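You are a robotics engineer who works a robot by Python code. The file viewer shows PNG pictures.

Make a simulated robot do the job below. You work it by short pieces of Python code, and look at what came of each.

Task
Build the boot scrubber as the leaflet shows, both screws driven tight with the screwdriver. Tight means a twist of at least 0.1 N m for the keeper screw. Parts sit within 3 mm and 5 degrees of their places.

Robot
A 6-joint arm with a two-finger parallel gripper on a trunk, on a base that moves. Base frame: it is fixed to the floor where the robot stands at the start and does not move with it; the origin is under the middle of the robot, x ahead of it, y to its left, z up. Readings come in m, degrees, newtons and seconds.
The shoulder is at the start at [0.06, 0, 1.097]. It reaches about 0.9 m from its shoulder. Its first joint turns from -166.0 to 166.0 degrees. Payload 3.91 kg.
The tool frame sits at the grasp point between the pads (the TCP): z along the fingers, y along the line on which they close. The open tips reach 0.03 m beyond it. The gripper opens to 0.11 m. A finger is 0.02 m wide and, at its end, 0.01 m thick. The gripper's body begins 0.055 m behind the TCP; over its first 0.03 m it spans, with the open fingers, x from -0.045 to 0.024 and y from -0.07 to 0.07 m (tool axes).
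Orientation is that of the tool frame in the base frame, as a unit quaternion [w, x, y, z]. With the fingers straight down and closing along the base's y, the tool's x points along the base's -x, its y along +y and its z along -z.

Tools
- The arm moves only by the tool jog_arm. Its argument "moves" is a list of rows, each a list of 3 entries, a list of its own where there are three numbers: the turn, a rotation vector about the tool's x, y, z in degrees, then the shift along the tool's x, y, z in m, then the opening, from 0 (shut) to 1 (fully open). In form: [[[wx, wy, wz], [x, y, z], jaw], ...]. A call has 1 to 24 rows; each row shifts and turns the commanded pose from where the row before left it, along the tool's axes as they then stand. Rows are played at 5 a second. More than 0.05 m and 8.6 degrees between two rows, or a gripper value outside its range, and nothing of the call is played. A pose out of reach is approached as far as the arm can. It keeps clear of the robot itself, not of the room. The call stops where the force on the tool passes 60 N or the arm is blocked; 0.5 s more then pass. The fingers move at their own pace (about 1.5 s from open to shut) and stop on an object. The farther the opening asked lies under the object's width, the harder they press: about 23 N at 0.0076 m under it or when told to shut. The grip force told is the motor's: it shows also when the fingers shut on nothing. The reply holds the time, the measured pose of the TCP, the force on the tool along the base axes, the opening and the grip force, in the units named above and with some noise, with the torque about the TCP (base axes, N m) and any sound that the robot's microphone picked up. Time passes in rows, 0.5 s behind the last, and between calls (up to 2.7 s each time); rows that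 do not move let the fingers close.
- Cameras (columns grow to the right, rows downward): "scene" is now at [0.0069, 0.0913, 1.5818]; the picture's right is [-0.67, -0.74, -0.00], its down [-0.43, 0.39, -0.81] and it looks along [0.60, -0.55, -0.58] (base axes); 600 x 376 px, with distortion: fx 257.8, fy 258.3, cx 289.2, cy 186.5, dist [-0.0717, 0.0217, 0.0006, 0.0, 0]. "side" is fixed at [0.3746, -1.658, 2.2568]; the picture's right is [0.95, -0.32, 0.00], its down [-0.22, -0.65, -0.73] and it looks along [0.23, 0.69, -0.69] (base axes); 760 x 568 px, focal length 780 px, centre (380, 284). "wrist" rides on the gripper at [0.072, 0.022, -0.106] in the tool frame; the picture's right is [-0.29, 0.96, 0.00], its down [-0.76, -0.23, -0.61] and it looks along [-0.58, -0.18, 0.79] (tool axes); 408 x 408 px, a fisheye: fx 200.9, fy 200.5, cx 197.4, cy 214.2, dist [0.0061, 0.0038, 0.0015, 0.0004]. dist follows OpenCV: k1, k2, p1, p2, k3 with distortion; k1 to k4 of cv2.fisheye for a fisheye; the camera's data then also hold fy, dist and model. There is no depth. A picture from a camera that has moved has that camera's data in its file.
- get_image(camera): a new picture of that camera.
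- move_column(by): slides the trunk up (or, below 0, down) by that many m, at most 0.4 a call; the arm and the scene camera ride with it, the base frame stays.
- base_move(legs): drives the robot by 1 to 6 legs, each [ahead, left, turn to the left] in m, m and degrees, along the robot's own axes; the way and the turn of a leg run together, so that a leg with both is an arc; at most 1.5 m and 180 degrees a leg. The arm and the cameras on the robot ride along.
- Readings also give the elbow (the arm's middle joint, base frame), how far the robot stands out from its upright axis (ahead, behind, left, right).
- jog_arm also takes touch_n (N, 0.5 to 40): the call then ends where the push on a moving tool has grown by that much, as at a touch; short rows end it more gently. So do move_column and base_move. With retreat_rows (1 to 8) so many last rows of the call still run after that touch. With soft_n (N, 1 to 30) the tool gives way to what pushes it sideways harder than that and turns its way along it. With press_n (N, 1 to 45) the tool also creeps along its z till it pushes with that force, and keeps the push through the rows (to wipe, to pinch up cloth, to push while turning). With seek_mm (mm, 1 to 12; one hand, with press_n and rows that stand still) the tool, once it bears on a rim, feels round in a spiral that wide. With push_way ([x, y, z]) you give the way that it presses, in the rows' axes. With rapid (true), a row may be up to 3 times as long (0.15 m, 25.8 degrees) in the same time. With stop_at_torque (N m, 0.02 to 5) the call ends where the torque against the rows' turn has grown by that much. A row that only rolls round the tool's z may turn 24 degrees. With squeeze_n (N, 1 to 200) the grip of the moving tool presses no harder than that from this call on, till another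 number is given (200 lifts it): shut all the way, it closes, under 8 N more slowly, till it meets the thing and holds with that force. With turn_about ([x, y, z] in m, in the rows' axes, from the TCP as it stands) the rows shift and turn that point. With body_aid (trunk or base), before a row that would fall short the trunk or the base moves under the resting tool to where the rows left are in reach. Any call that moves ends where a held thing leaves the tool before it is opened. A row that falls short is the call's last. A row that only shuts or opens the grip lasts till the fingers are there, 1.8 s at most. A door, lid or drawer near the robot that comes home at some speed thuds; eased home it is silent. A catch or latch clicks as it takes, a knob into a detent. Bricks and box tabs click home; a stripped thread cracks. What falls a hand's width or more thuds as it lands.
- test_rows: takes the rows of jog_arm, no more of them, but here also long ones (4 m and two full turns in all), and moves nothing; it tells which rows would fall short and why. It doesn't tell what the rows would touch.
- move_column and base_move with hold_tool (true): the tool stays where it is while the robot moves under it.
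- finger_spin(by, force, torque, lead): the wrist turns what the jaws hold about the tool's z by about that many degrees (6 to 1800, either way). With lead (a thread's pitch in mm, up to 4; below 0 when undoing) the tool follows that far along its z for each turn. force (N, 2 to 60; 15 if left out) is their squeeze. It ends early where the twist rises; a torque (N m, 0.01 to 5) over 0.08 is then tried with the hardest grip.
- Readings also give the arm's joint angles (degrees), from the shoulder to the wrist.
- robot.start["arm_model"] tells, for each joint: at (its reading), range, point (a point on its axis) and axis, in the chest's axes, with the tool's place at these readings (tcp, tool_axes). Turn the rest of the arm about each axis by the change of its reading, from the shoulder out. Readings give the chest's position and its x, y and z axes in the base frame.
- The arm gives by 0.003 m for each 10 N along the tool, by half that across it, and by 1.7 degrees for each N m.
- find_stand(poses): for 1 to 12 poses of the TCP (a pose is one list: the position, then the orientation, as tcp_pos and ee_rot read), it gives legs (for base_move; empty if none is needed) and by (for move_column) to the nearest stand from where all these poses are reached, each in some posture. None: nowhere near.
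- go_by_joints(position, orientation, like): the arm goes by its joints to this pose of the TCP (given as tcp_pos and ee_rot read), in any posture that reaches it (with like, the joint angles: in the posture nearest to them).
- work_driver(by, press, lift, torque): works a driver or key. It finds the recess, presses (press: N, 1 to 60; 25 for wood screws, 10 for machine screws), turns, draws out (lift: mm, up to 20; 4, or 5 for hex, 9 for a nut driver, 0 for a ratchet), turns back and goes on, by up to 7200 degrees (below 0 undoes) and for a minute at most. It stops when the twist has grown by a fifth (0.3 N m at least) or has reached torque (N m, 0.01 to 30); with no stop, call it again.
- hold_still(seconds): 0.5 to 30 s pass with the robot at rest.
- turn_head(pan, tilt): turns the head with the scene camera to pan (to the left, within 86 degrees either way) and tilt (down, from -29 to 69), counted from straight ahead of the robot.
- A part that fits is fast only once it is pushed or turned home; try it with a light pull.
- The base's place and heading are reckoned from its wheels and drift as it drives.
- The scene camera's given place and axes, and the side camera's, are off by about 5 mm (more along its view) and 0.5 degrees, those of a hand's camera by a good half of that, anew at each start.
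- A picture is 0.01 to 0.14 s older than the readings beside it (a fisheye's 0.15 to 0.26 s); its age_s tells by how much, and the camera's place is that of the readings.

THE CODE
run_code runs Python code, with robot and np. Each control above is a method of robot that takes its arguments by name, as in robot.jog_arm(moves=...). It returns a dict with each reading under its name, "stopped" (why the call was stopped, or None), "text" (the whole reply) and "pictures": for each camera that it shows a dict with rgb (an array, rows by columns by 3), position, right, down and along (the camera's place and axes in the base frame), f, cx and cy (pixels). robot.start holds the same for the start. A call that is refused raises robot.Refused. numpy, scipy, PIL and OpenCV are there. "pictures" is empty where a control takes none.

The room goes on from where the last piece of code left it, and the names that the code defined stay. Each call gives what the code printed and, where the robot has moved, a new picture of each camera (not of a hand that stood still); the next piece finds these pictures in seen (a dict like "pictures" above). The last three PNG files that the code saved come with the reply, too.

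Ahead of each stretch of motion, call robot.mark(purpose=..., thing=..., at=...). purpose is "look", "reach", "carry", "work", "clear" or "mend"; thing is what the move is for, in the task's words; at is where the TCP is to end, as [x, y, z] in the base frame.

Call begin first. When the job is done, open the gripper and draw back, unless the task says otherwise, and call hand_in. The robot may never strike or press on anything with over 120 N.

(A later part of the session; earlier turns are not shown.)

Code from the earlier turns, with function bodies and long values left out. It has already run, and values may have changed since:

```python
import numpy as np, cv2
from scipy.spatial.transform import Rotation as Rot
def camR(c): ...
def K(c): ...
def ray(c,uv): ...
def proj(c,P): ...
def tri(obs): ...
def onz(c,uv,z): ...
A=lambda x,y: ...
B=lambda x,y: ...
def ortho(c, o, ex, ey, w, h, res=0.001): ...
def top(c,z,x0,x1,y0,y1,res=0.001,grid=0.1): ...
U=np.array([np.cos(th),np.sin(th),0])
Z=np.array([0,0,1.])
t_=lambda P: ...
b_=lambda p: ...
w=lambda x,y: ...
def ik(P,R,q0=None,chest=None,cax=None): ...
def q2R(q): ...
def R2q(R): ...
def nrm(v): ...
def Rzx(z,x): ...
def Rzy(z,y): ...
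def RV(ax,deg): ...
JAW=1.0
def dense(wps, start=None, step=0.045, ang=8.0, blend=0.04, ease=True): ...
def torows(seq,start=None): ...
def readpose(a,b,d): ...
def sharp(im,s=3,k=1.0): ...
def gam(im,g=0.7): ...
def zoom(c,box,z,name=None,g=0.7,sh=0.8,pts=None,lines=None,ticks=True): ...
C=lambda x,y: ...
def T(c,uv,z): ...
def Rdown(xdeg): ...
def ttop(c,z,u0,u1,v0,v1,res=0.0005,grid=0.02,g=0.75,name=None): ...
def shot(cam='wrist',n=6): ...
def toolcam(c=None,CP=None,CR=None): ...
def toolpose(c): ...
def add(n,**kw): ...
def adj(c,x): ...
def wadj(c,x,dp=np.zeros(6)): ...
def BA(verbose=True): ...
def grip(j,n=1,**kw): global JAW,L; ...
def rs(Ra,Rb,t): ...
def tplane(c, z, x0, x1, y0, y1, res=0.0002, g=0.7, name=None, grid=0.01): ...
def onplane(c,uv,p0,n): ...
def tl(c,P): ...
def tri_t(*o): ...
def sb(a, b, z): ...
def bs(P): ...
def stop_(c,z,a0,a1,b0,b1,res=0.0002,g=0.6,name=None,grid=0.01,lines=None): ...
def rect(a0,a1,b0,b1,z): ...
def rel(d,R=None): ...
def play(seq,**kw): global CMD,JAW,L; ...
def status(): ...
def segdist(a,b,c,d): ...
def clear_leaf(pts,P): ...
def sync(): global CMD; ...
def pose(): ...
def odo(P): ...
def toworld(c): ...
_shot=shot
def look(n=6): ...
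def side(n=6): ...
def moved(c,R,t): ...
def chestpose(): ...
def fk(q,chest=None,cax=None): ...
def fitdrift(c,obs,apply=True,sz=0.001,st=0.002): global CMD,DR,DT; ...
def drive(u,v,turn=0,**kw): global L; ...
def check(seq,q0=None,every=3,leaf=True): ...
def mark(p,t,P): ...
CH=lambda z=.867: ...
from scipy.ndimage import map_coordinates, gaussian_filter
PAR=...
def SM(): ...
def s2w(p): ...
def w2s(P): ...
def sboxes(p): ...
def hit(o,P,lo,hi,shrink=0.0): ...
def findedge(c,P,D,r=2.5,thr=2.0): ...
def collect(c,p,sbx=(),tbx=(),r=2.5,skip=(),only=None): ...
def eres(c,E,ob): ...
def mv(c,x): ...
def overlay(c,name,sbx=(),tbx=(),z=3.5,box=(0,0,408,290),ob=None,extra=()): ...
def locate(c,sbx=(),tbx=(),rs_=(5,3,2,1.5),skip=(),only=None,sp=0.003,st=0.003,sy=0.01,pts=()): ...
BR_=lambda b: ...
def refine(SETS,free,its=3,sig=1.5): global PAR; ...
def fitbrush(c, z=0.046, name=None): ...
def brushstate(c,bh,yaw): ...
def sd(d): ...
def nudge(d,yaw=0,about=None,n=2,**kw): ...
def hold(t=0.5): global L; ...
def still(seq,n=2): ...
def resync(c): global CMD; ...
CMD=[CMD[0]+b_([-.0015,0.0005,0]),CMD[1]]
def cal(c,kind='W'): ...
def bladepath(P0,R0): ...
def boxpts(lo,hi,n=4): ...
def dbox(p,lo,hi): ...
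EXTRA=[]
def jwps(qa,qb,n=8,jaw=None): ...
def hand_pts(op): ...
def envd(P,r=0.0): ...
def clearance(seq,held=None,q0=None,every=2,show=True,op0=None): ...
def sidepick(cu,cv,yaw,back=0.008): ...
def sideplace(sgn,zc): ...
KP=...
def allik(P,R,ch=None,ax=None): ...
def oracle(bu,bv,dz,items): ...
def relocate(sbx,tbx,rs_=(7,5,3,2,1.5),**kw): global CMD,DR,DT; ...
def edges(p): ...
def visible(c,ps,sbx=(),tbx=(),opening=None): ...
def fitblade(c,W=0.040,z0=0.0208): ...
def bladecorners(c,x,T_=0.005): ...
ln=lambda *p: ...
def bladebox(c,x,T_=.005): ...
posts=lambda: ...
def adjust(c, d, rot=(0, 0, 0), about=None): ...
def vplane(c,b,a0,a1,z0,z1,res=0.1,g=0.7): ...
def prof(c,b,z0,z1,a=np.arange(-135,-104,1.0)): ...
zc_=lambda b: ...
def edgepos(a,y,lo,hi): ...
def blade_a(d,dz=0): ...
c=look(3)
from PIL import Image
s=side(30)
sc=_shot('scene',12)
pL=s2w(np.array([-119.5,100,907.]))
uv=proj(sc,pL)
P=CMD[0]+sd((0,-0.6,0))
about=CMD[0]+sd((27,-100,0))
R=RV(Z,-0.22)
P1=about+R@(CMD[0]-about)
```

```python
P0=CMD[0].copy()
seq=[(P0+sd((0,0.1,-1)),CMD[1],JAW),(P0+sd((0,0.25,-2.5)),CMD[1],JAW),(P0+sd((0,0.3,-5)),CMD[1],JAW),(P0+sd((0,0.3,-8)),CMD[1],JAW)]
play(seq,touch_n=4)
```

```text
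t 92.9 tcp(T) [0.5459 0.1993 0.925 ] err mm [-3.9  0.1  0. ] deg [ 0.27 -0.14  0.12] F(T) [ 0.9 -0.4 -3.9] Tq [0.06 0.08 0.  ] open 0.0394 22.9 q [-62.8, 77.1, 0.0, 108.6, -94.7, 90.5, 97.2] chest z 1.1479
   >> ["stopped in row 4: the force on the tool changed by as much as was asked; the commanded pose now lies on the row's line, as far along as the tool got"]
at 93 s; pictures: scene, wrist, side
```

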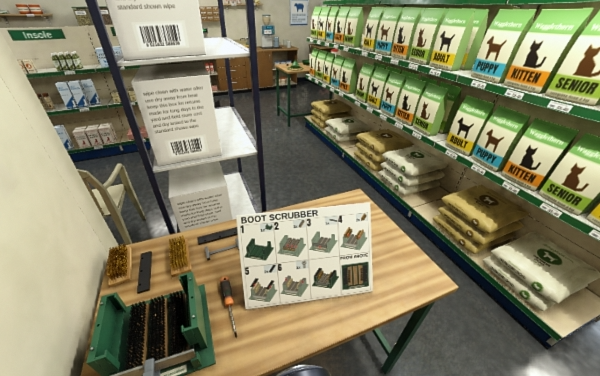

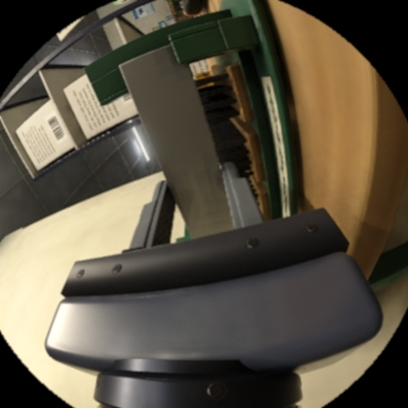

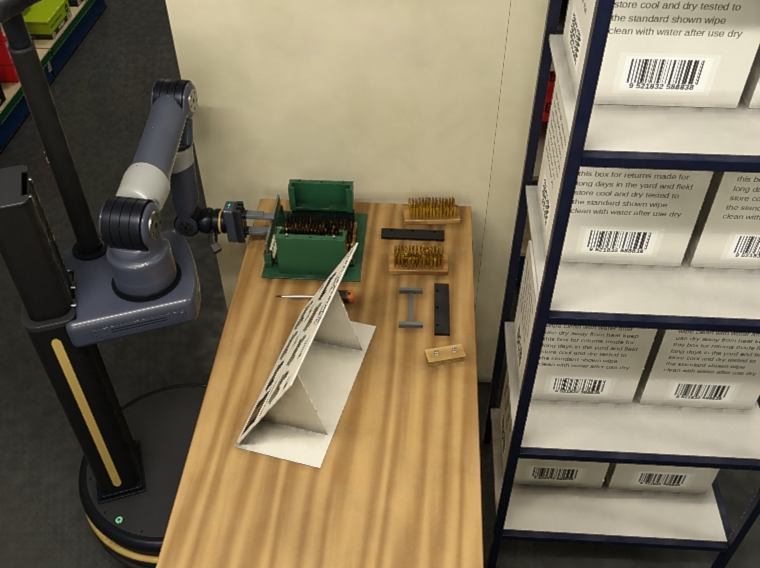

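```python
s2=side(30)
blade_a(s2,-4)
def endprof(d,b,a=-119.5):
    zz=np.arange(935,962,.25); out=0
    for aa in (a-1.5,a,a+1.5):
        uv=proj(d,s2w(np.stack([np.full_like(zz,aa),np.full_like(zz,b),zz],1))); out=out+np.stack([map_coordinates(d['rgb'][...,j].astype(float),[uv[:,1],uv[:,0]],order=1) for j in range(3)],1)/3
    return zz,out
for d in (s,s2):
    zz,o=endprof(d,100); print(o[::6].round(0).T)
pL=s2w(np.array([-119.5,0,930.])); uv=proj(s,pL)
f1=zoom(s,(uv[0]-25,uv[1]-45,uv[0]+20,uv[1]+50),11); f2=zoom(s2,(uv[0]-25,uv[1]-45,uv[0]+20,uv[1]+50),11)
Image.fromarray(np.hstack([f1.img,f2.img])).save('a.png')
c2=look(4)
f1=zoom(c,(100,10,240,260),4); f2=zoom(c2,(100,10,240,260),4)
Image.fromarray(np.hstack([f1.img,f2.img])).save('b.png')
```

```text
right end: front -121.98 back -115.54
[123. 123. 122. 120. 113. 106. 100.  95.  90.  83.  72.  60.  50.  43.  44.] [92. 93. 93. 93. 88. 83. 79. 78. 75. 71. 63. 55. 47. 42. 45.]
  top back edge -95 -70 -116.49
  top back edge -70 -35 -116.41
  top back edge 45 70 -116.34
  top back edge 70 97 -117.3
[[ 92.  97. 104. 110. 115. 119. 124. 130. 135. 142. 149. 151. 152. 152. 152. 153. 154. 156.]
 [ 85.  90.  96. 102. 107. 111. 115. 120. 125. 132. 139. 141. 142. 142. 142. 142. 143. 144.]
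 [ 64.  68.  75.  81.  85.  88.  91.  95.  99. 104. 110. 111. 111. 111. 111. 111. 112. 113.]]
[[ 91.  98. 102. 105. 108. 111. 116. 126. 136. 142. 149. 151. 153. 154. 154. 154. 155. 156.]
 [ 83.  90.  94.  97. 100. 102. 108. 117. 125. 132. 138. 141. 142. 142. 142. 142. 144. 145.]
 [ 61.  68.  72.  74.  76.  78.  82.  90.  98. 104. 109. 111. 112. 112. 112. 112. 112. 113.]]
at 93 s; pictures: a.png, b.png
```

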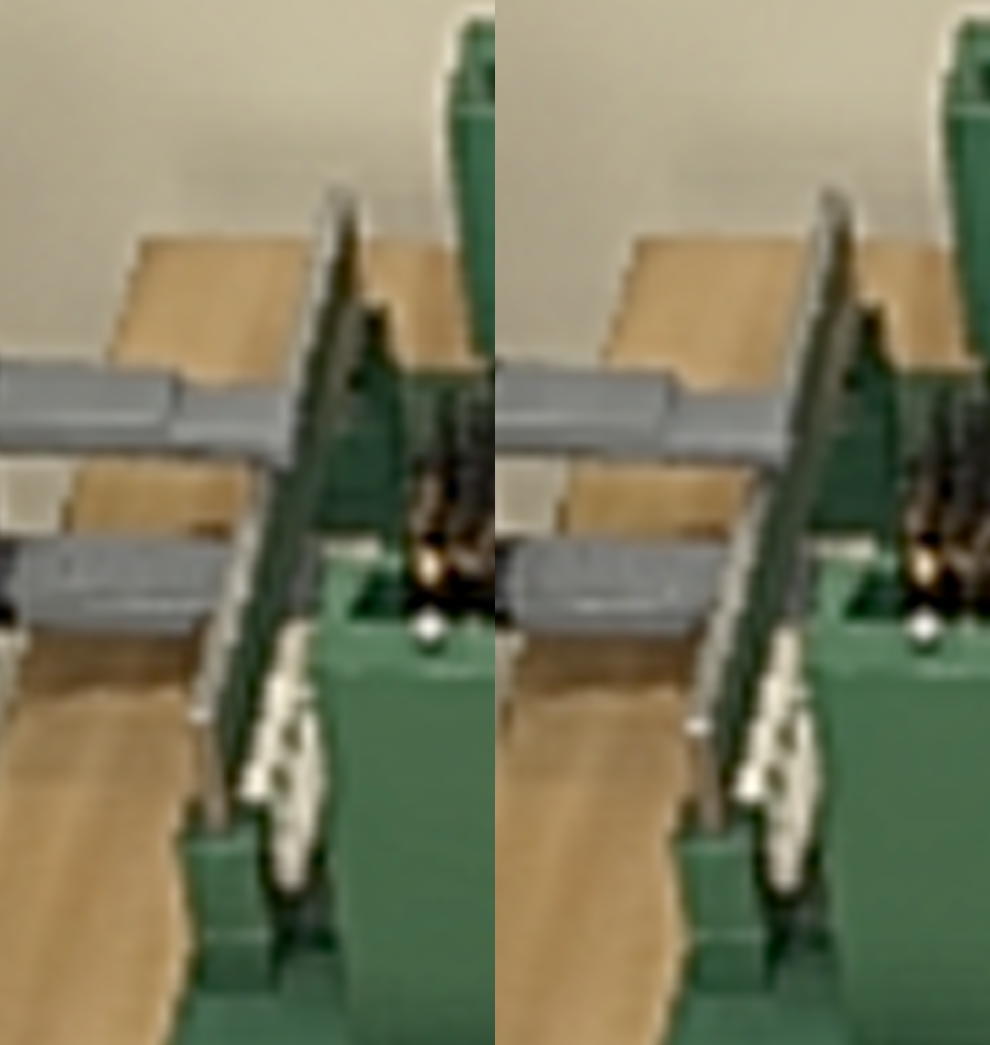

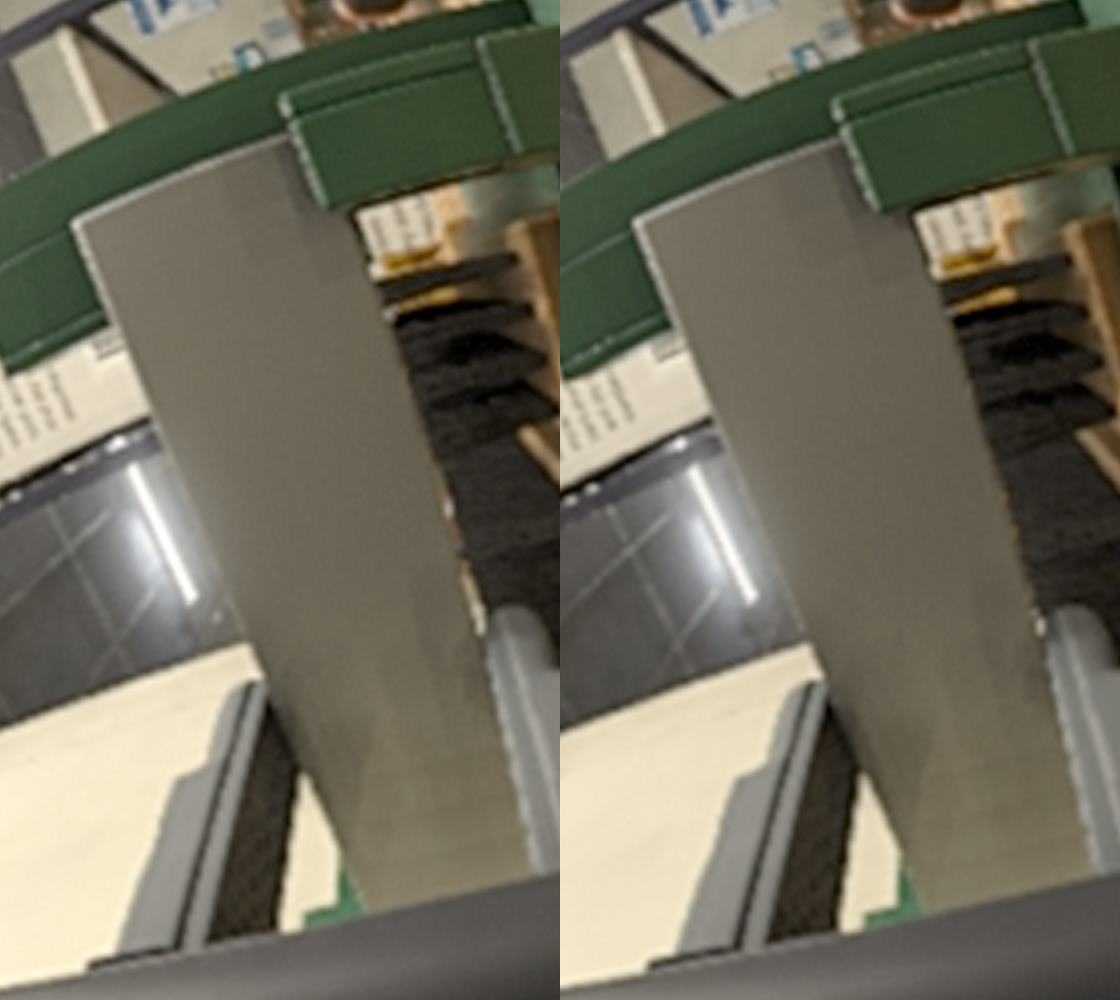

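```python
Pm=pose()[0]; off=CMD[0]-Pm
about=CMD[0]+sd((27,-100,-20))
P0,R0=CMD[0].copy(),CMD[1].copy()
seq=[]
for yaw,dz in [(-0.1,-0.6),(-0.3,-0.8),(-0.45,-0.8),(-0.6,-0.8)]:
    R=RV(Z,yaw); seq.append((about+R@(P0-about)+sd((0,-0.2,dz)),R@R0,JAW))
play(still(seq,2))
s3=side(20); blade_a(s3,-4)
zz,o=endprof(s3,100); print(o[::6].round(0).T)
```

```text
t 94.1 tcp(T) [0.5455 0.2014 0.9269] err mm [-5.4  2.   2.7] deg [ 0.18 -0.27  0.49] F(T) [-1.5 -0.3  1.7] Tq [0.37 0.01 0.06] open 0.0394 22.6 q [-62.8, 77.2, 0.0, 108.2, -94.4, 90.7, 96.8] chest z 1.1479
   mean F(T) [-1.17  0.04  0.41]
right end: front -122.06 back -115.66
[124. 124. 124. 122. 115. 106.  98.  92.  87.  79.  67.  55.  46.  40.  42.] [93. 95. 95. 94. 89. 82. 76. 73. 71. 67. 58. 49. 43. 39. 42.]
  top back edge -95 -70 -117.03
  top back edge -70 -35 -116.85
  top back edge 45 70 -116.32
  top back edge 70 97 -116.66
[[ 93. 102. 105. 108. 111. 113. 117. 125. 132. 140. 148. 151. 152. 153. 153. 153. 154. 156.]
 [ 86.  94.  98. 101. 103. 105. 109. 115. 122. 130. 137. 140. 141. 141. 141. 141. 143. 144.]
 [ 65.  74.  76.  79.  80.  81.  84.  90.  96. 103. 109. 111. 112. 112. 111. 111. 112. 113.]]
at 94 s; pictures: scene, wrist, side
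```

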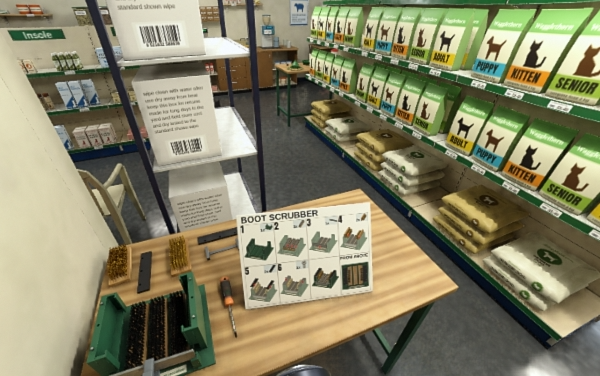

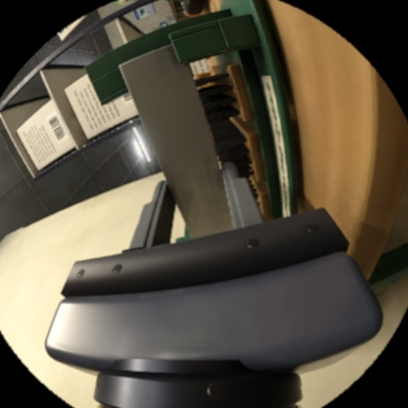

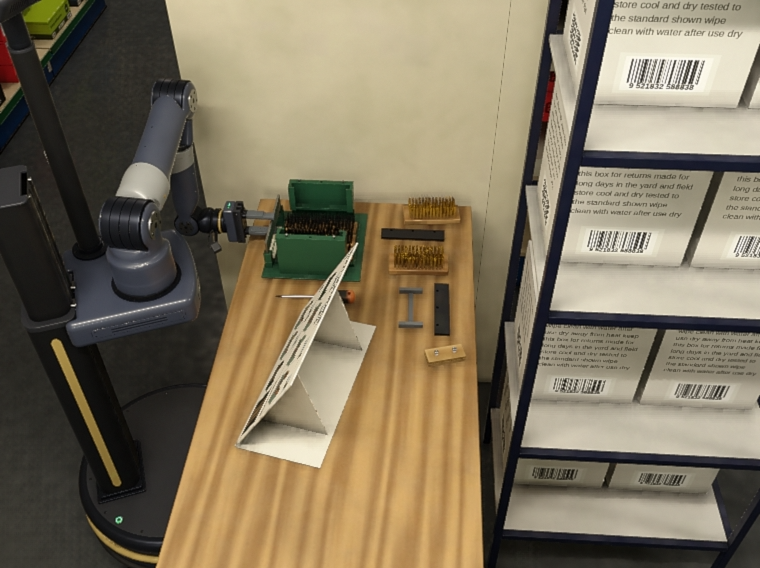

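```python
c3=look(4)
f1=zoom(c,(150,10,270,90),8); f2=zoom(c2,(150,10,270,90),8); f3=zoom(c3,(150,10,270,90),8)
Image.fromarray(np.vstack([f1.img,f2.img,f3.img])).save('b.png')
def shift(a,b,box):
    x0,y0,x1,y1=box
    A=cv2.cvtColor(np.asarray(a['rgb']).astype(np.float32),cv2.COLOR_RGB2GRAY)**.5; B=cv2.cvtColor(np.asarray(b['rgb']).astype(np.float32),cv2.COLOR_RGB2GRAY)**.5
    A=A[y0:y1,x0:x1]; B=B[y0:y1,x0:x1]
    W=np.eye(2,3,dtype=np.float32)
    cc,W=cv2.findTransformECC(A,B,W,cv2.MOTION_TRANSLATION,(3,100,1e-6),None,1)
    return W[:,2].round(2),round(cc,3)
for nm,box in [('post corner',(165,25,200,68)),('post far',(205,10,262,55)),('blade top corner',(110,55,135,85)),('label',(255,70,290,110)),('boxes',(20,90,80,170))]:
    print(nm,shift(c,c2,box),shift(c,c3,box))
p=s2w(np.array([-129.2,-95,907.4]))
for cc in (c,c2,c3): print(t_(cc['P']),proj(cc,p))
J=np.stack([(proj(c,p-sd(e))-proj(c,p)) for e in np.eye(3)],1); print(J)
```

```text
post corner (array([-1.73,  0.96], dtype=float32), 0.965) (array([-1.24,  0.05], dtype=float32), 0.946)
post far (array([-1.94,  0.38], dtype=float32), 0.961) (array([-1.42, -0.24], dtype=float32), 0.915)
blade top corner (array([ 0.34, -0.15], dtype=float32), 0.935) (array([ 0.31, -0.17], dtype=float32), 0.924)
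label (array([-1.34,  0.39], dtype=float32), 0.983) (array([-1.16, -0.44], dtype=float32), 0.988)
boxes (array([0.03, 0.83], dtype=float32), 0.997) (array([0.92, 0.68], dtype=float32), 0.998)
[0.5477 0.2009 0.9255] [177.3526  49.4421]
[0.5477 0.2006 0.924 ] [174.3847  50.7019]
[0.5473 0.203  0.9246] [174.2358  47.137 ]
[[-0.1645 -0.5642  1.6834]
 [-0.2731 -1.4892 -0.5632]]
at 94 s; pictures: b.png
```

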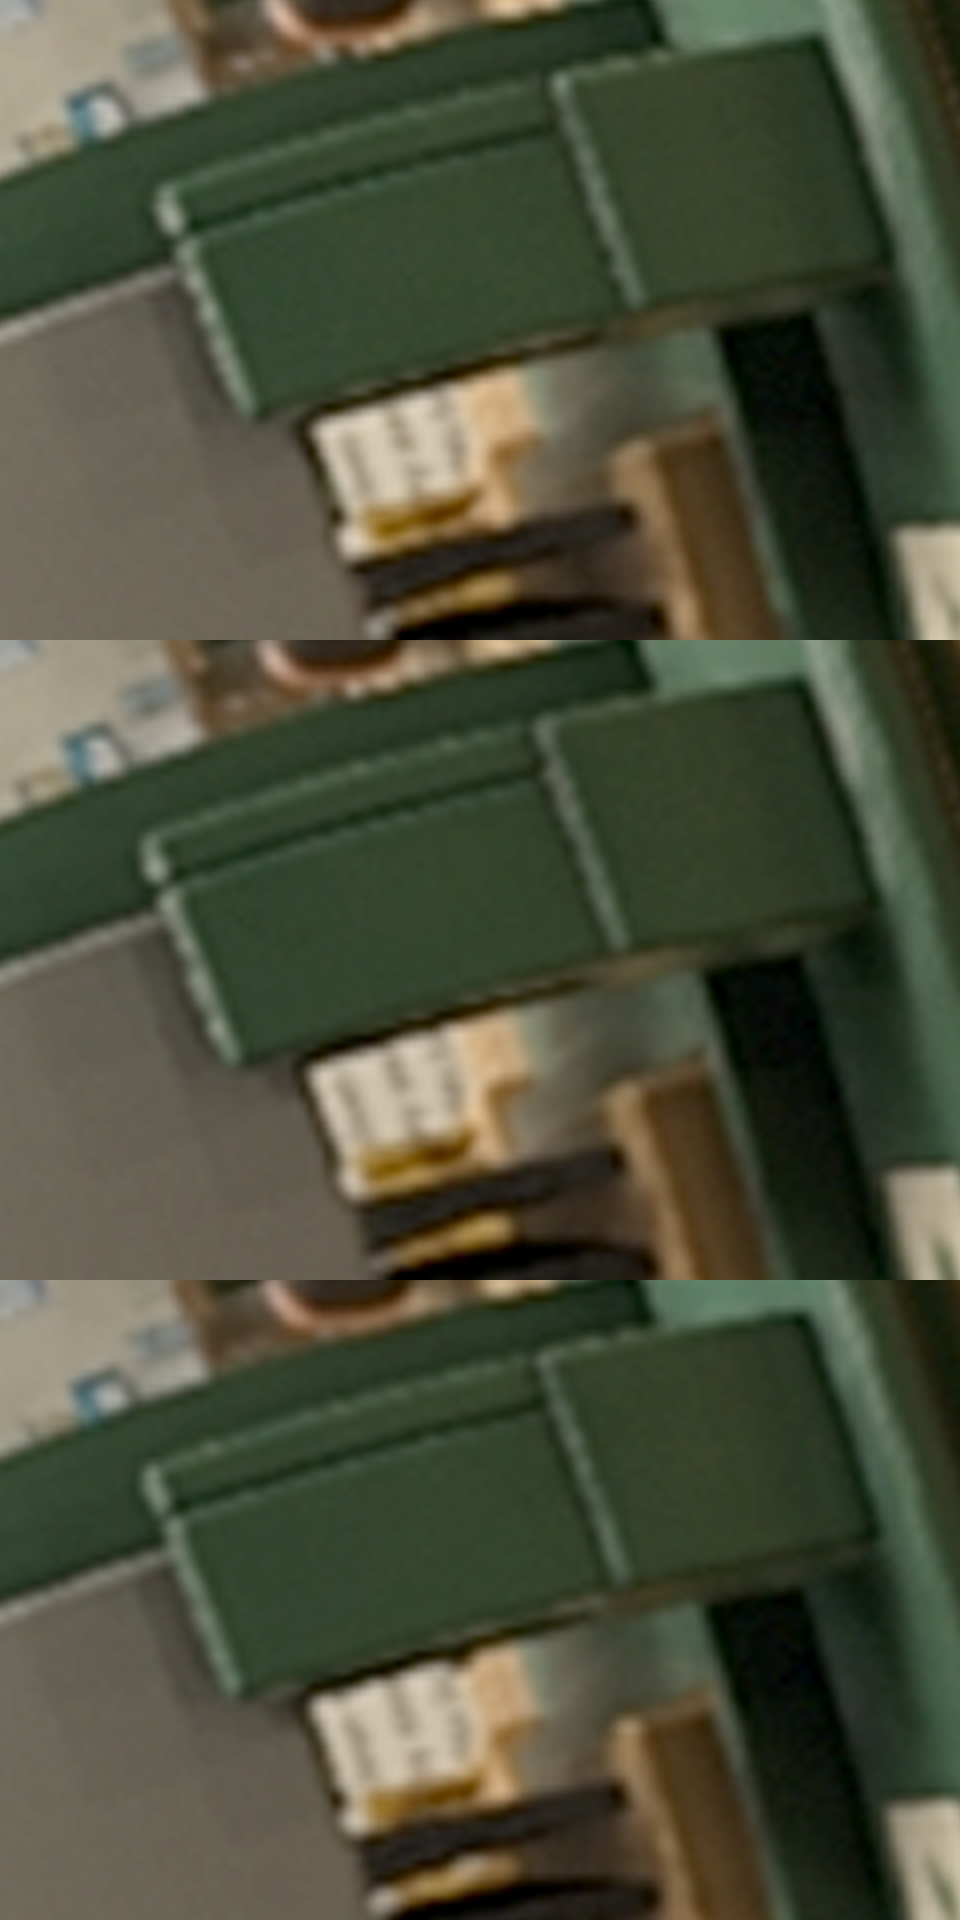

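```python
about=CMD[0]+sd((27,-100,-20))
P0,R0=CMD[0].copy(),CMD[1].copy()
seq=[]
for yaw,db in [(0,-0.5),(-0.1,-0.8),(-0.2,-0.8),(-0.3,-0.8),(-0.4,-0.8)]:
    R=RV(Z,yaw); seq.append((about+R@(P0-about)+sd((0,db,0)),R@R0,JAW))
play(still(seq,2))
s4=side(20); blade_a(s4,-4)
zz,o=endprof(s4,100); print(o[::6].round(0).T)
c4=look(4)
for nm,box in [('post corner',(165,25,200,68)),('post far',(205,10,262,55)),('blade top corner',(110,55,135,85))]:
    print(nm,shift(c,c4,box))
```

```text
t 95.6 tcp(T) [0.5468 0.2005 0.9251] err mm [-4.7  1.7  0.9] deg [ 0.2  -0.09  0.47] F(T) [-1.4  0.1 -0.6] Tq [ 0.36 -0.01  0.04] open 0.0394 23.2 q [-62.6, 77.1, 0.0, 108.1, -94.2, 90.5, 96.7] chest z 1.1479
   mean F(T) [-1.3   0.12  0.24]
right end: front -121.3 back -116.76
[125. 125. 125. 124. 119. 113. 108. 103.  96.  89.  79.  67.  57.  49.  47.] [94. 95. 96. 96. 93. 90. 87. 84. 80. 75. 68. 60. 51. 46. 46.]
  top back edge -95 -70 -115.7
  top back edge -70 -35 -115.63
  top back edge 45 70 -114.68
  top back edge 70 97 -115.68
[[113. 115. 116. 117. 121. 125. 130. 135. 140. 144. 148. 150. 151. 152. 153. 153. 155. 156.]
 [105. 107. 108. 109. 112. 116. 120. 126. 130. 134. 137. 139. 140. 141. 142. 142. 144. 145.]
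 [ 82.  84.  85.  85.  88.  91.  94.  99. 103. 106. 108. 110. 110. 111. 111. 112. 113. 114.]]
post corner (array([-2.06,  1.06], dtype=float32), 0.952)
post far (array([-2.15,  0.42], dtype=float32), 0.948)
blade top corner (array([ 0.87, -0.21], dtype=float32), 0.983)
at 96 s; pictures: scene, wrist, side
```

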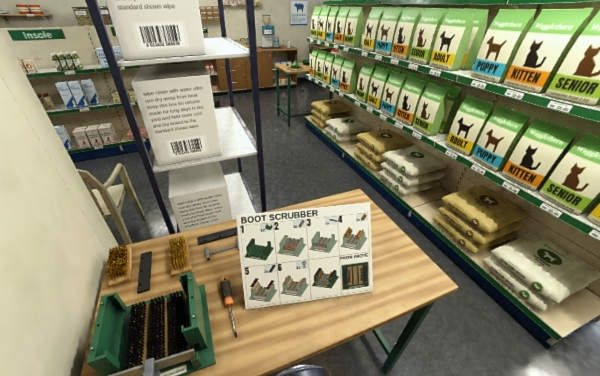

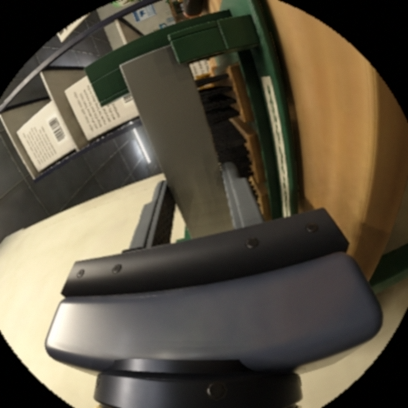

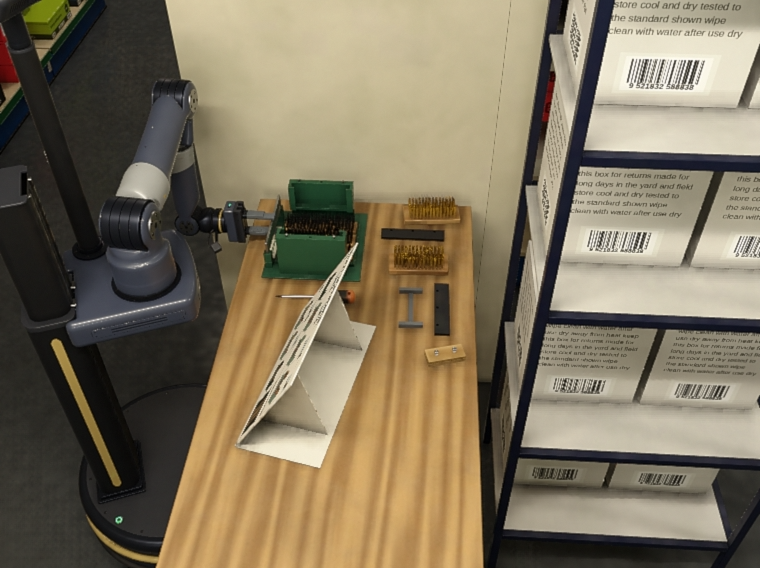

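```python
about=CMD[0]+sd((27,-100,-20))
P0,R0=CMD[0].copy(),CMD[1].copy()
seq=[]
for yaw,db in [(0.5,-0.2),(0.8,-0.3),(1.0,-0.3),(1.15,-0.3),(1.3,-0.3),(1.4,-0.3)]:
    R=RV(Z,yaw); seq.append((about+R@(P0-about)+sd((0,db,0)),R@R0,JAW))
play(still(seq,2))
s5=side(20); blade_a(s5,-1)
zz,o=endprof(s5,100); print(o[::6].round(0).T)
c5=look(4)
for nm,box in [('post corner',(165,25,200,68)),('post far',(205,10,262,55)),('blade top corner',(110,55,135,85))]:
    print(nm,shift(c,c5,box))
pL=s2w(np.array([-119.5,0,930.])); uv=proj(s,pL)
f1=zoom(s4,(uv[0]-25,uv[1]-45,uv[0]+20,uv[1]+50),11); f2=zoom(s5,(uv[0]-25,uv[1]-45,uv[0]+20,uv[1]+50),11)
Image.fromarray(np.hstack([f1.img,f2.img])).save('a.png')
```

```text
t 97.3 tcp(T) [0.5441 0.1993 0.9239] err mm [-5.   1.5 -0.3] deg [-0.24  0.11  0.19] F(T) [-0.4  3.6 -4.2] Tq [0.09 0.09 0.04] open 0.0394 23.1 q [-63.0, 77.4, 0.0, 108.8, -95.0, 90.6, 97.2] chest z 1.1479
   mean F(T) [-0.68  4.09 -4.13]
right end: front -119.71 back -117.41
[119. 120. 120. 120. 117. 114. 113. 112. 105.  97.  85.  70.  57.  49.  46.] [90. 91. 92. 94. 92. 91. 92. 94. 90. 85. 75. 64. 53. 48. 46.]
  top back edge -95 -70 -115.7
  top back edge -70 -35 -115.76
  top back edge 45 70 -116.69
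  top back edge 70 97 -117.24
[[104. 105. 106. 107. 112. 120. 128. 139. 149. 150. 151. 152. 154. 154. 154. 154. 156. 157.]
 [ 95.  96.  98.  99. 104. 111. 119. 129. 138. 139. 140. 141. 142. 143. 143. 143. 144. 145.]
 [ 72.  74.  75.  75.  80.  86.  93. 102. 111. 111. 110. 111. 112. 112. 112. 112. 113. 114.]]
post corner (array([-1.84,  1.31], dtype=float32), 0.905)
post far (array([-2.29,  0.9 ], dtype=float32), 0.962)
blade top corner (array([ 0.66, -0.33], dtype=float32), 0.974)
at 97 s; pictures: scene, wrist, side, a.png
```

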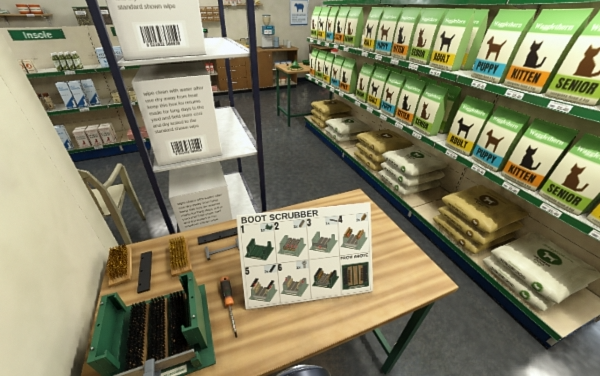

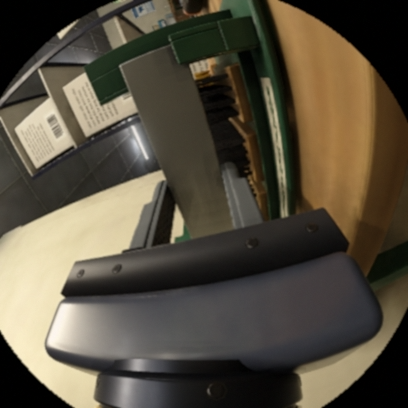

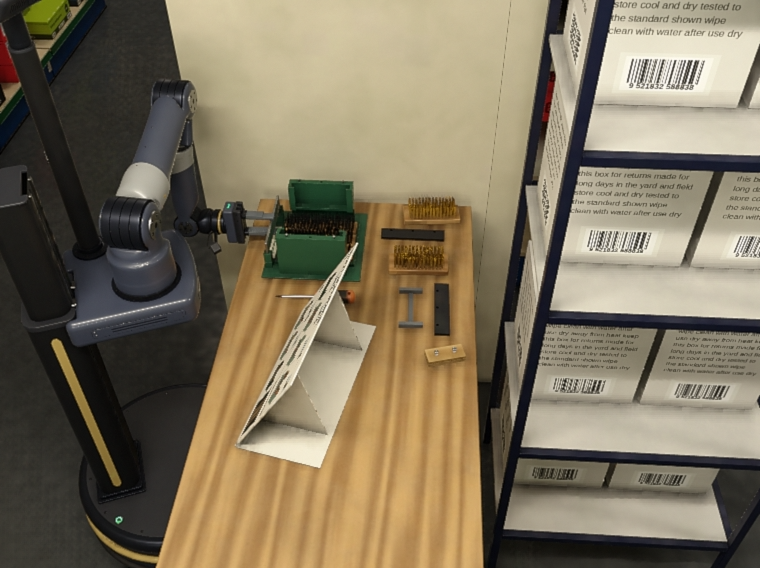

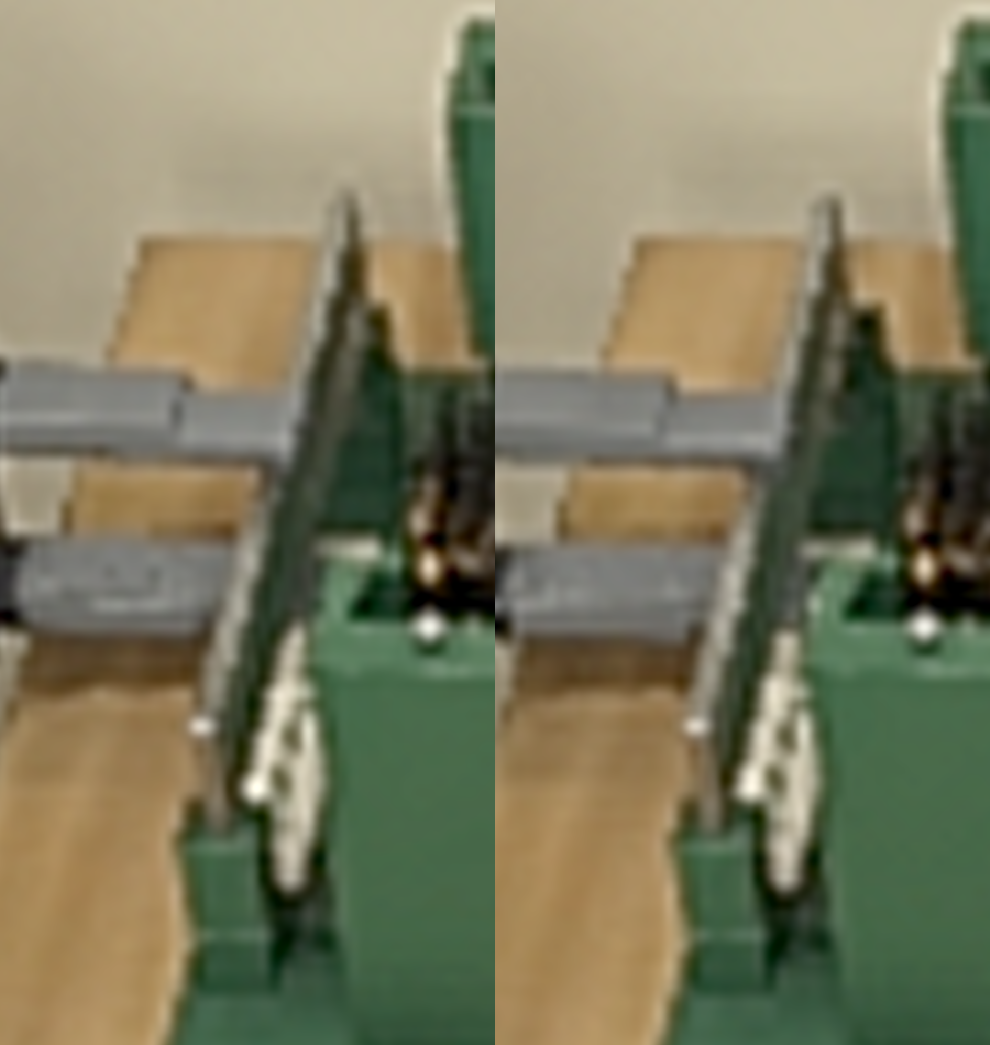

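```python
P0,R0=CMD[0].copy(),CMD[1].copy()
R1=Rot.from_rotvec(sd((1000,0,0))*np.radians(-0.6)).as_matrix()@R0
seq=[(P0+sd((0,0.5,-2)),rs(R0,R1,.5),JAW),(P0+sd((0,0.7,-4.5)),R1,JAW),(P0+sd((0,0.7,-7)),R1,JAW)]
print(robot.test_rows(moves=torows(seq))['text'])
play(seq,touch_n=7)
```

```text
every row is in reach
t 98.3 tcp(T) [0.5445 0.1996 0.918 ] err mm [-4.6  1.1  0.8] deg [-0.48  0.18  0.44] F(T) [-1.1  4.3 -2.9] Tq [-0.05  0.07  0.05] open 0.0394 23.2 q [-63.0, 78.3, 0.0, 108.3, -95.2, 90.4, 96.7] chest z 1.1479
at 98 s; pictures: scene, wrist, side
```

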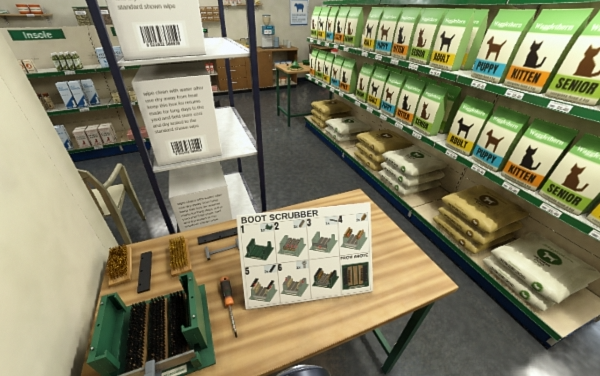

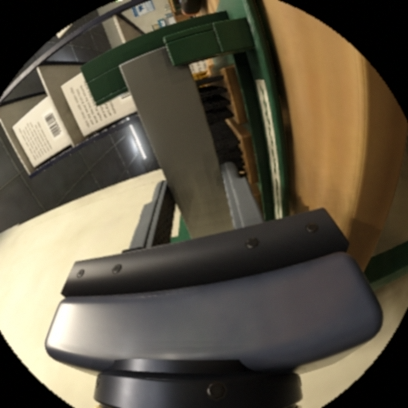

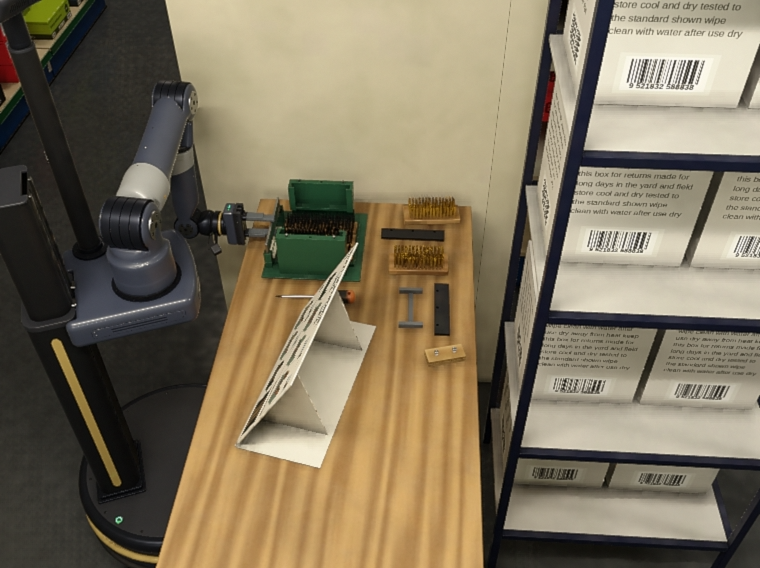

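```python
mark('carry','scraper blade',CMD[0])
P=CMD[0]+sd((0,0.5,0))
play([(P,CMD[1],j) for j in (0.42,0.52,0.62,0.71,0.78,0.78)])
s6=side(10)
pL=s2w(np.array([-119.5,0,910.])); uv=proj(s,pL)
ln=[s2w(np.array([[-119.5,-100,877.4],[-119.5,-100,917.4],[-119.5,100,917.4],[-119.5,100,877.4]]))]
f1=zoom(s6,(uv[0]-25,uv[1]-45,uv[0]+20,uv[1]+50),11); f2=zoom(s6,(uv[0]-25,uv[1]-45,uv[0]+20,uv[1]+50),11,lines=ln)
Image.fromarray(np.hstack([f1.img,f2.img])).save('a.png')
c6=look(2); zoom(c6,(0,0,408,408),2.5,'w.png')
```

```text
t 101.1 tcp(T) [0.5439 0.1991 0.9174] err mm [-5.2  0.1  0.2] deg [-0.21  0.   -0.05] F(T) [-0.2 -0.7 -1.1] Tq [ 0.   -0.01  0.03] open 0.0862 0.0 q [-63.1, 78.5, 0.0, 108.0, -94.7, 90.5, 96.8] chest z 1.1479
   mean F(T) [ 0.13  0.15 -1.58]
at 101 s; pictures: scene, wrist, side, a.png, w.png
```

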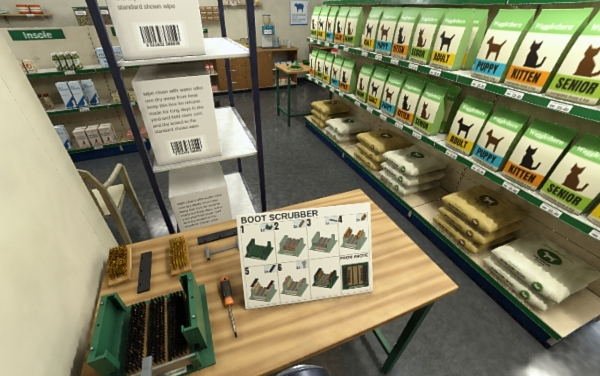

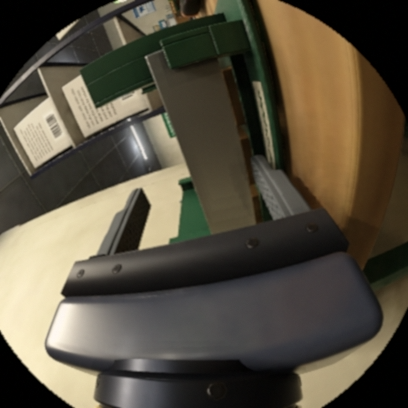

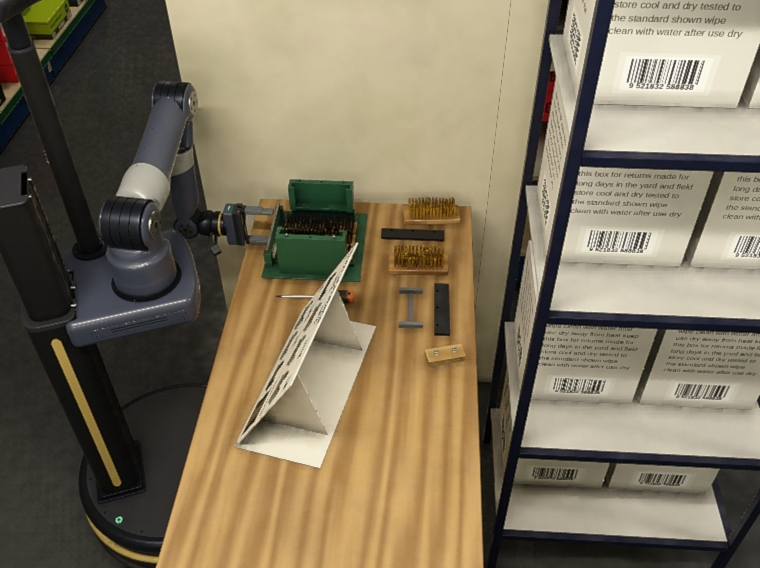

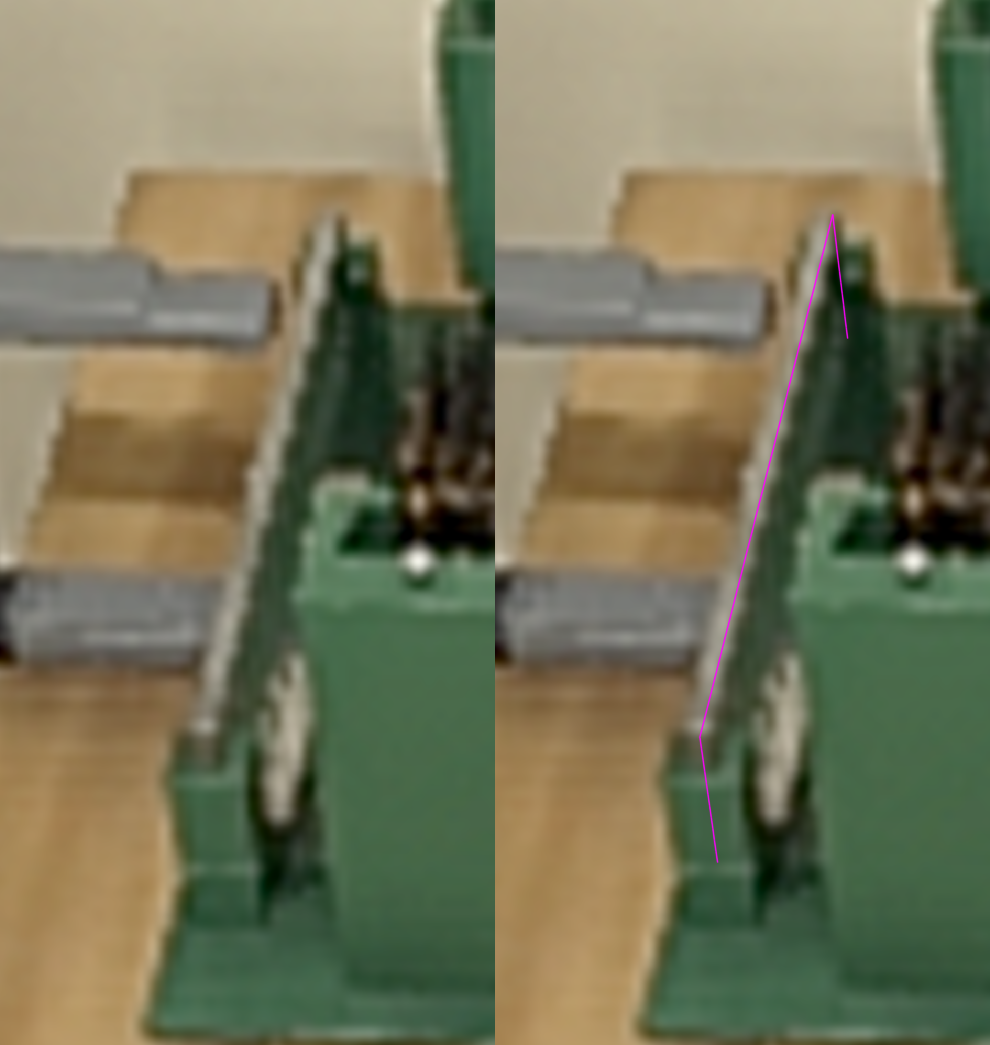

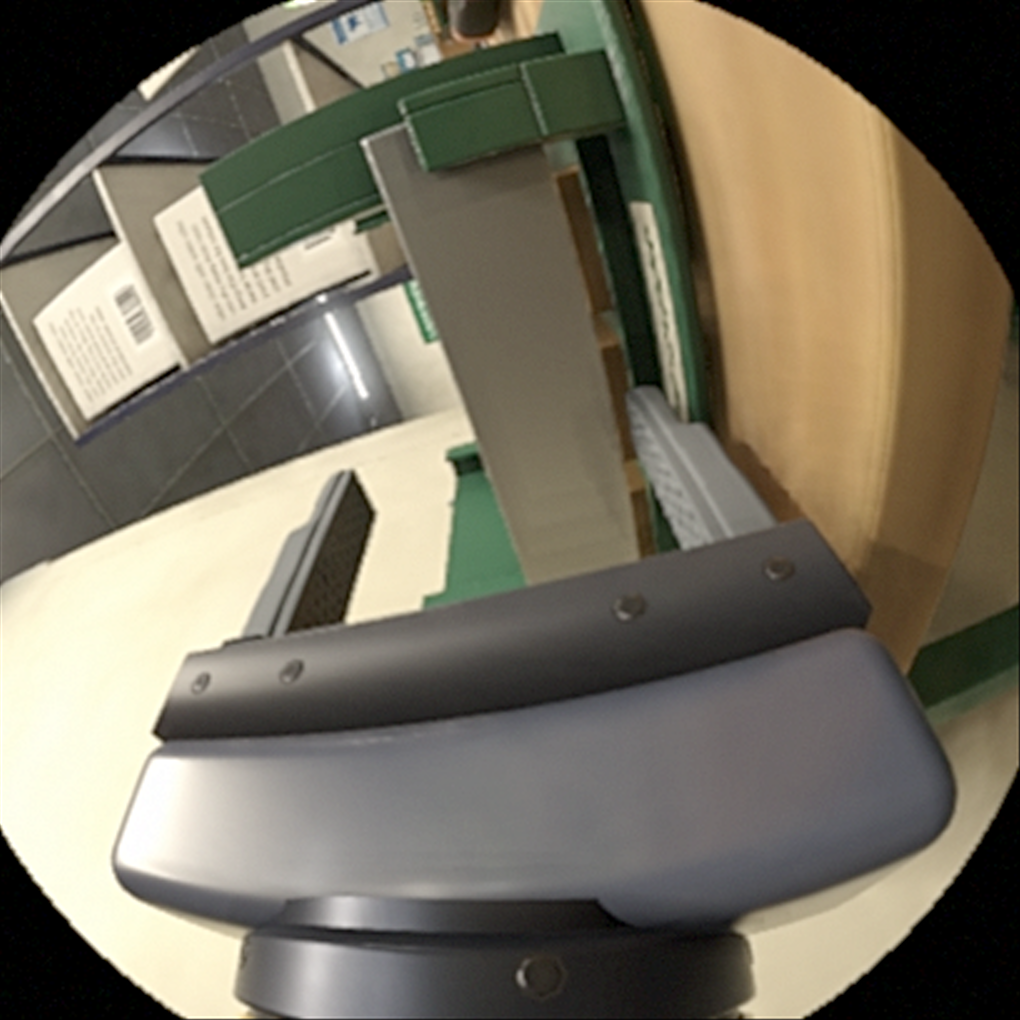

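```python
for k,v in KP.items(): print(k, t_(v[0]), t_(v[1][:,2]), t_(v[1][:,0]), v[2:] )
print(EXTRA)
print(robot.start['arm_model'])
```

```text
blade [0.55   0.2012 0.918 ] [ 1.     -0.0052  0.    ] [-0.0052 -1.      0.    ] ()
pickA [0.9774 0.338  0.9032] [ 0.7041  0.0653 -0.7071] [-0.7041 -0.0653 -0.7071] ()
pickB [0.9458 0.1305 0.9032] [ 0.7069  0.016  -0.7071] [-0.7069 -0.016  -0.7071] ()
L [0.6719 0.2574 0.988 ] [0.7108 0.7034 0.    ] [-0.7034  0.7108  0.    ] ()
R [0.6713 0.1438 0.988 ] [ 0.7034 -0.7108  0.    ] [-0.7108 -0.7034  0.    ] ()
Lh [0.6719 0.2574 1.05  ] [0.7108 0.7034 0.    ] [-0.7034  0.7108  0.    ] ()
Rh [0.6713 0.1438 1.05  ] [ 0.7034 -0.7108  0.    ] [-0.7108 -0.7034  0.    ] ()
[]
{'at': [66.78, 17.9, 0.0, 83.62, 0.0, 78.48, -66.78], 'range': [[-164.0, 164.0], [-84.0, 118.0], [0.0, 0.0], [2.0, 152.0], [-164.0, 164.0], [-115.0, 115.0], [-172.0, 172.0]], 'point': [[0.06, 0.0003, -0.1655], [0.06, 0.0003, 0.0002], [0.0732, -0.0305, 0.1041], [0.0928, -0.0761, 0.3558], [0.132, -0.1675, 0.305], [0.2202, -0.3732, 0.2594], [0.2202, -0.3732, 0.1894]], 'axis': [[0.0, -0.0003, -1.0], [0.919, 0.3942, -0.0001], [0.0, 0.0, 0.0], [0.919, 0.3942, -0.0001], [0.3863, -0.9006, -0.1994], [0.919, 0.3943, -0.0002], [0.0, -0.0003, -1.0]], 'slides': [False, False, False, False, False, False, False], 'tcp': [0.2202, -0.3733, 0.0544], 'tool_axes': [[-1.0, 0.0, 0.0], [0.0, 1.0, -0.0003], [0.0, -0.0003, -1.0]]}
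at 101 s; pictures: none, as the robot has not moved
```

```python
sync()
P0,R0=CMD
PB,RB=KP['pickB']
pre=PB-RB[:,2]*0.06+Z*0.05
wps=[(P0-U*0.022,R0,0.78,0.008),(P0-U*0.03+Z*0.10,R0,0.8,0.05),(b_([0.62,0.17,1.09]),rs(R0,RB,.35),0.82,0.1),(b_([0.82,0.135,1.06]),RB,0.85,0.06),(pre,RB,0.85),(PB,RB,0.85)]
seq=dense(wps)
print(len(seq)); q=clearance(seq,every=1)
```

```text
21
0 [0.522 0.199 0.922] [-68.  78. 108. -90.  90.  97.] e0 {'scr': 12, 'tab': 9}
1 [0.518 0.199 0.965] [-68.  70. 113. -89.  90.  94.] e0 {}
2 [0.523 0.197 1.008] [-67.  62. 117. -90.  90.  90.] e0 {}
3 [0.538 0.193 1.031] [-64.  56. 119. -91.  87.  91.] e0 {}
4 [0.559 0.187 1.049] [-60.  50. 120. -92.  83.  92.] e0 {}
5 [0.584 0.18  1.064] [-55.  44. 120. -94.  79.  93.] e0 {}
6 [0.609 0.174 1.075] [-49.  40. 120. -96.  74.  94.] e0 {}
7 [0.633 0.169 1.081] [-44.  37. 118. -96.  68.  96.] e0 {}
8 [0.656 0.164 1.082] [-39.  35. 117. -96.  63.  98.] e0 {}
9 [0.68  0.159 1.081] [-34.  34. 114. -96.  56. 100.] e0 {}
10 [0.705 0.155 1.077] [-29.  33. 112. -96.  50. 102.] e0 {}
11 [0.729 0.151 1.074] [-25.  33. 109. -95.  44. 103.] e0 {}
12 [0.753 0.147 1.07 ] [-20.  34. 106. -92.  37. 104.] e0 {}
13 [0.778 0.142 1.066] [-16.  35. 103. -88.  31. 103.] e0 {}
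14 [0.801 0.139 1.06 ] [-12.  36.  99. -83.  25. 101.] e0 {}
15 [0.828 0.135 1.049] [ -8.  39.  95. -77.  20.  98.] e0 {}
16 [0.864 0.132 1.026] [ -6.  45.  89. -78.  19.  97.] e0 {}
17 [0.896 0.13  0.997] [ -4.  51.  83. -79.  17.  97.] e0 {'scr': 29}
18 [0.92 0.13 0.96] [ -3.  58.  78. -84.  16. 101.] e0 {'scr': 15}
19 [0.938 0.13  0.921] [ -2.  64.  73. -89.  15. 105.] e0 {'scr': 17, 'tab': 39}
20 [0.946 0.131 0.903] [ -1.  67.  70. -91.  15. 107.] e0 {'scr': 12, 'tab': 21}
worst {'scr': 12, 'tab': 9, 'wall': 119, 'leaf': 130, 'chest': 41}
at 101 s; pictures: none, as the robot has not moved
```

```python
EXTRA.append(([-123,-101,877],[-116,101,918]))
pre=b_([0.905,0.130,0.985])
mark('clear','scraper blade',P0-U*0.028+Z*0.06)
seq0=[(P0-U*0.010,R0,0.78),(P0-U*0.024+Z*0.002,R0,0.78)]
wps=[(P0-U*0.03+Z*0.10,R0,0.8,0.05),(b_([0.62,0.17,1.09]),rs(R0,RB,.35),0.82,0.1),(b_([0.82,0.135,1.06]),RB,0.85,0.06),(pre,RB,0.85)]
JAW=0.78
seq=seq0+dense(wps,start=(seq0[-1][0],R0))
seq=still(seq,1)
print(len(seq)); q=clearance(seq,every=3)
print(robot.test_rows(moves=torows(seq))['text'])
```

```text
21
0 [0.534 0.199 0.917] [-65.  79. 108. -93.  90.  97.] e0 {'scr': 5, 'tab': 4}
3 [0.518 0.199 0.988] [-68.  66. 115. -89.  90.  92.] e0 {'scr': 27}
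6 [0.574 0.183 1.058] [-57.  46. 120. -93.  81.  93.] e0 {}
9 [0.648 0.165 1.082] [-41.  35. 117. -96.  65.  97.] e0 {}
12 [0.722 0.152 1.075] [-26.  33. 110. -95.  46. 103.] e0 {}
15 [0.796 0.14  1.061] [-13.  36. 100. -84.  26. 102.] e0 {}
18 [0.89  0.131 0.998] [ -4.  51.  84. -81.  17.  98.] e0 {'scr': 31}
20 [0.905 0.13  0.985] [ -3.  54.  81. -81.  17.  98.] e0 {'scr': 20}
worst {'scr': 5, 'tab': 4, 'wall': 118, 'leaf': 130, 'chest': 41}
every row is in reach
at 101 s; pictures: scene, wrist, side
```

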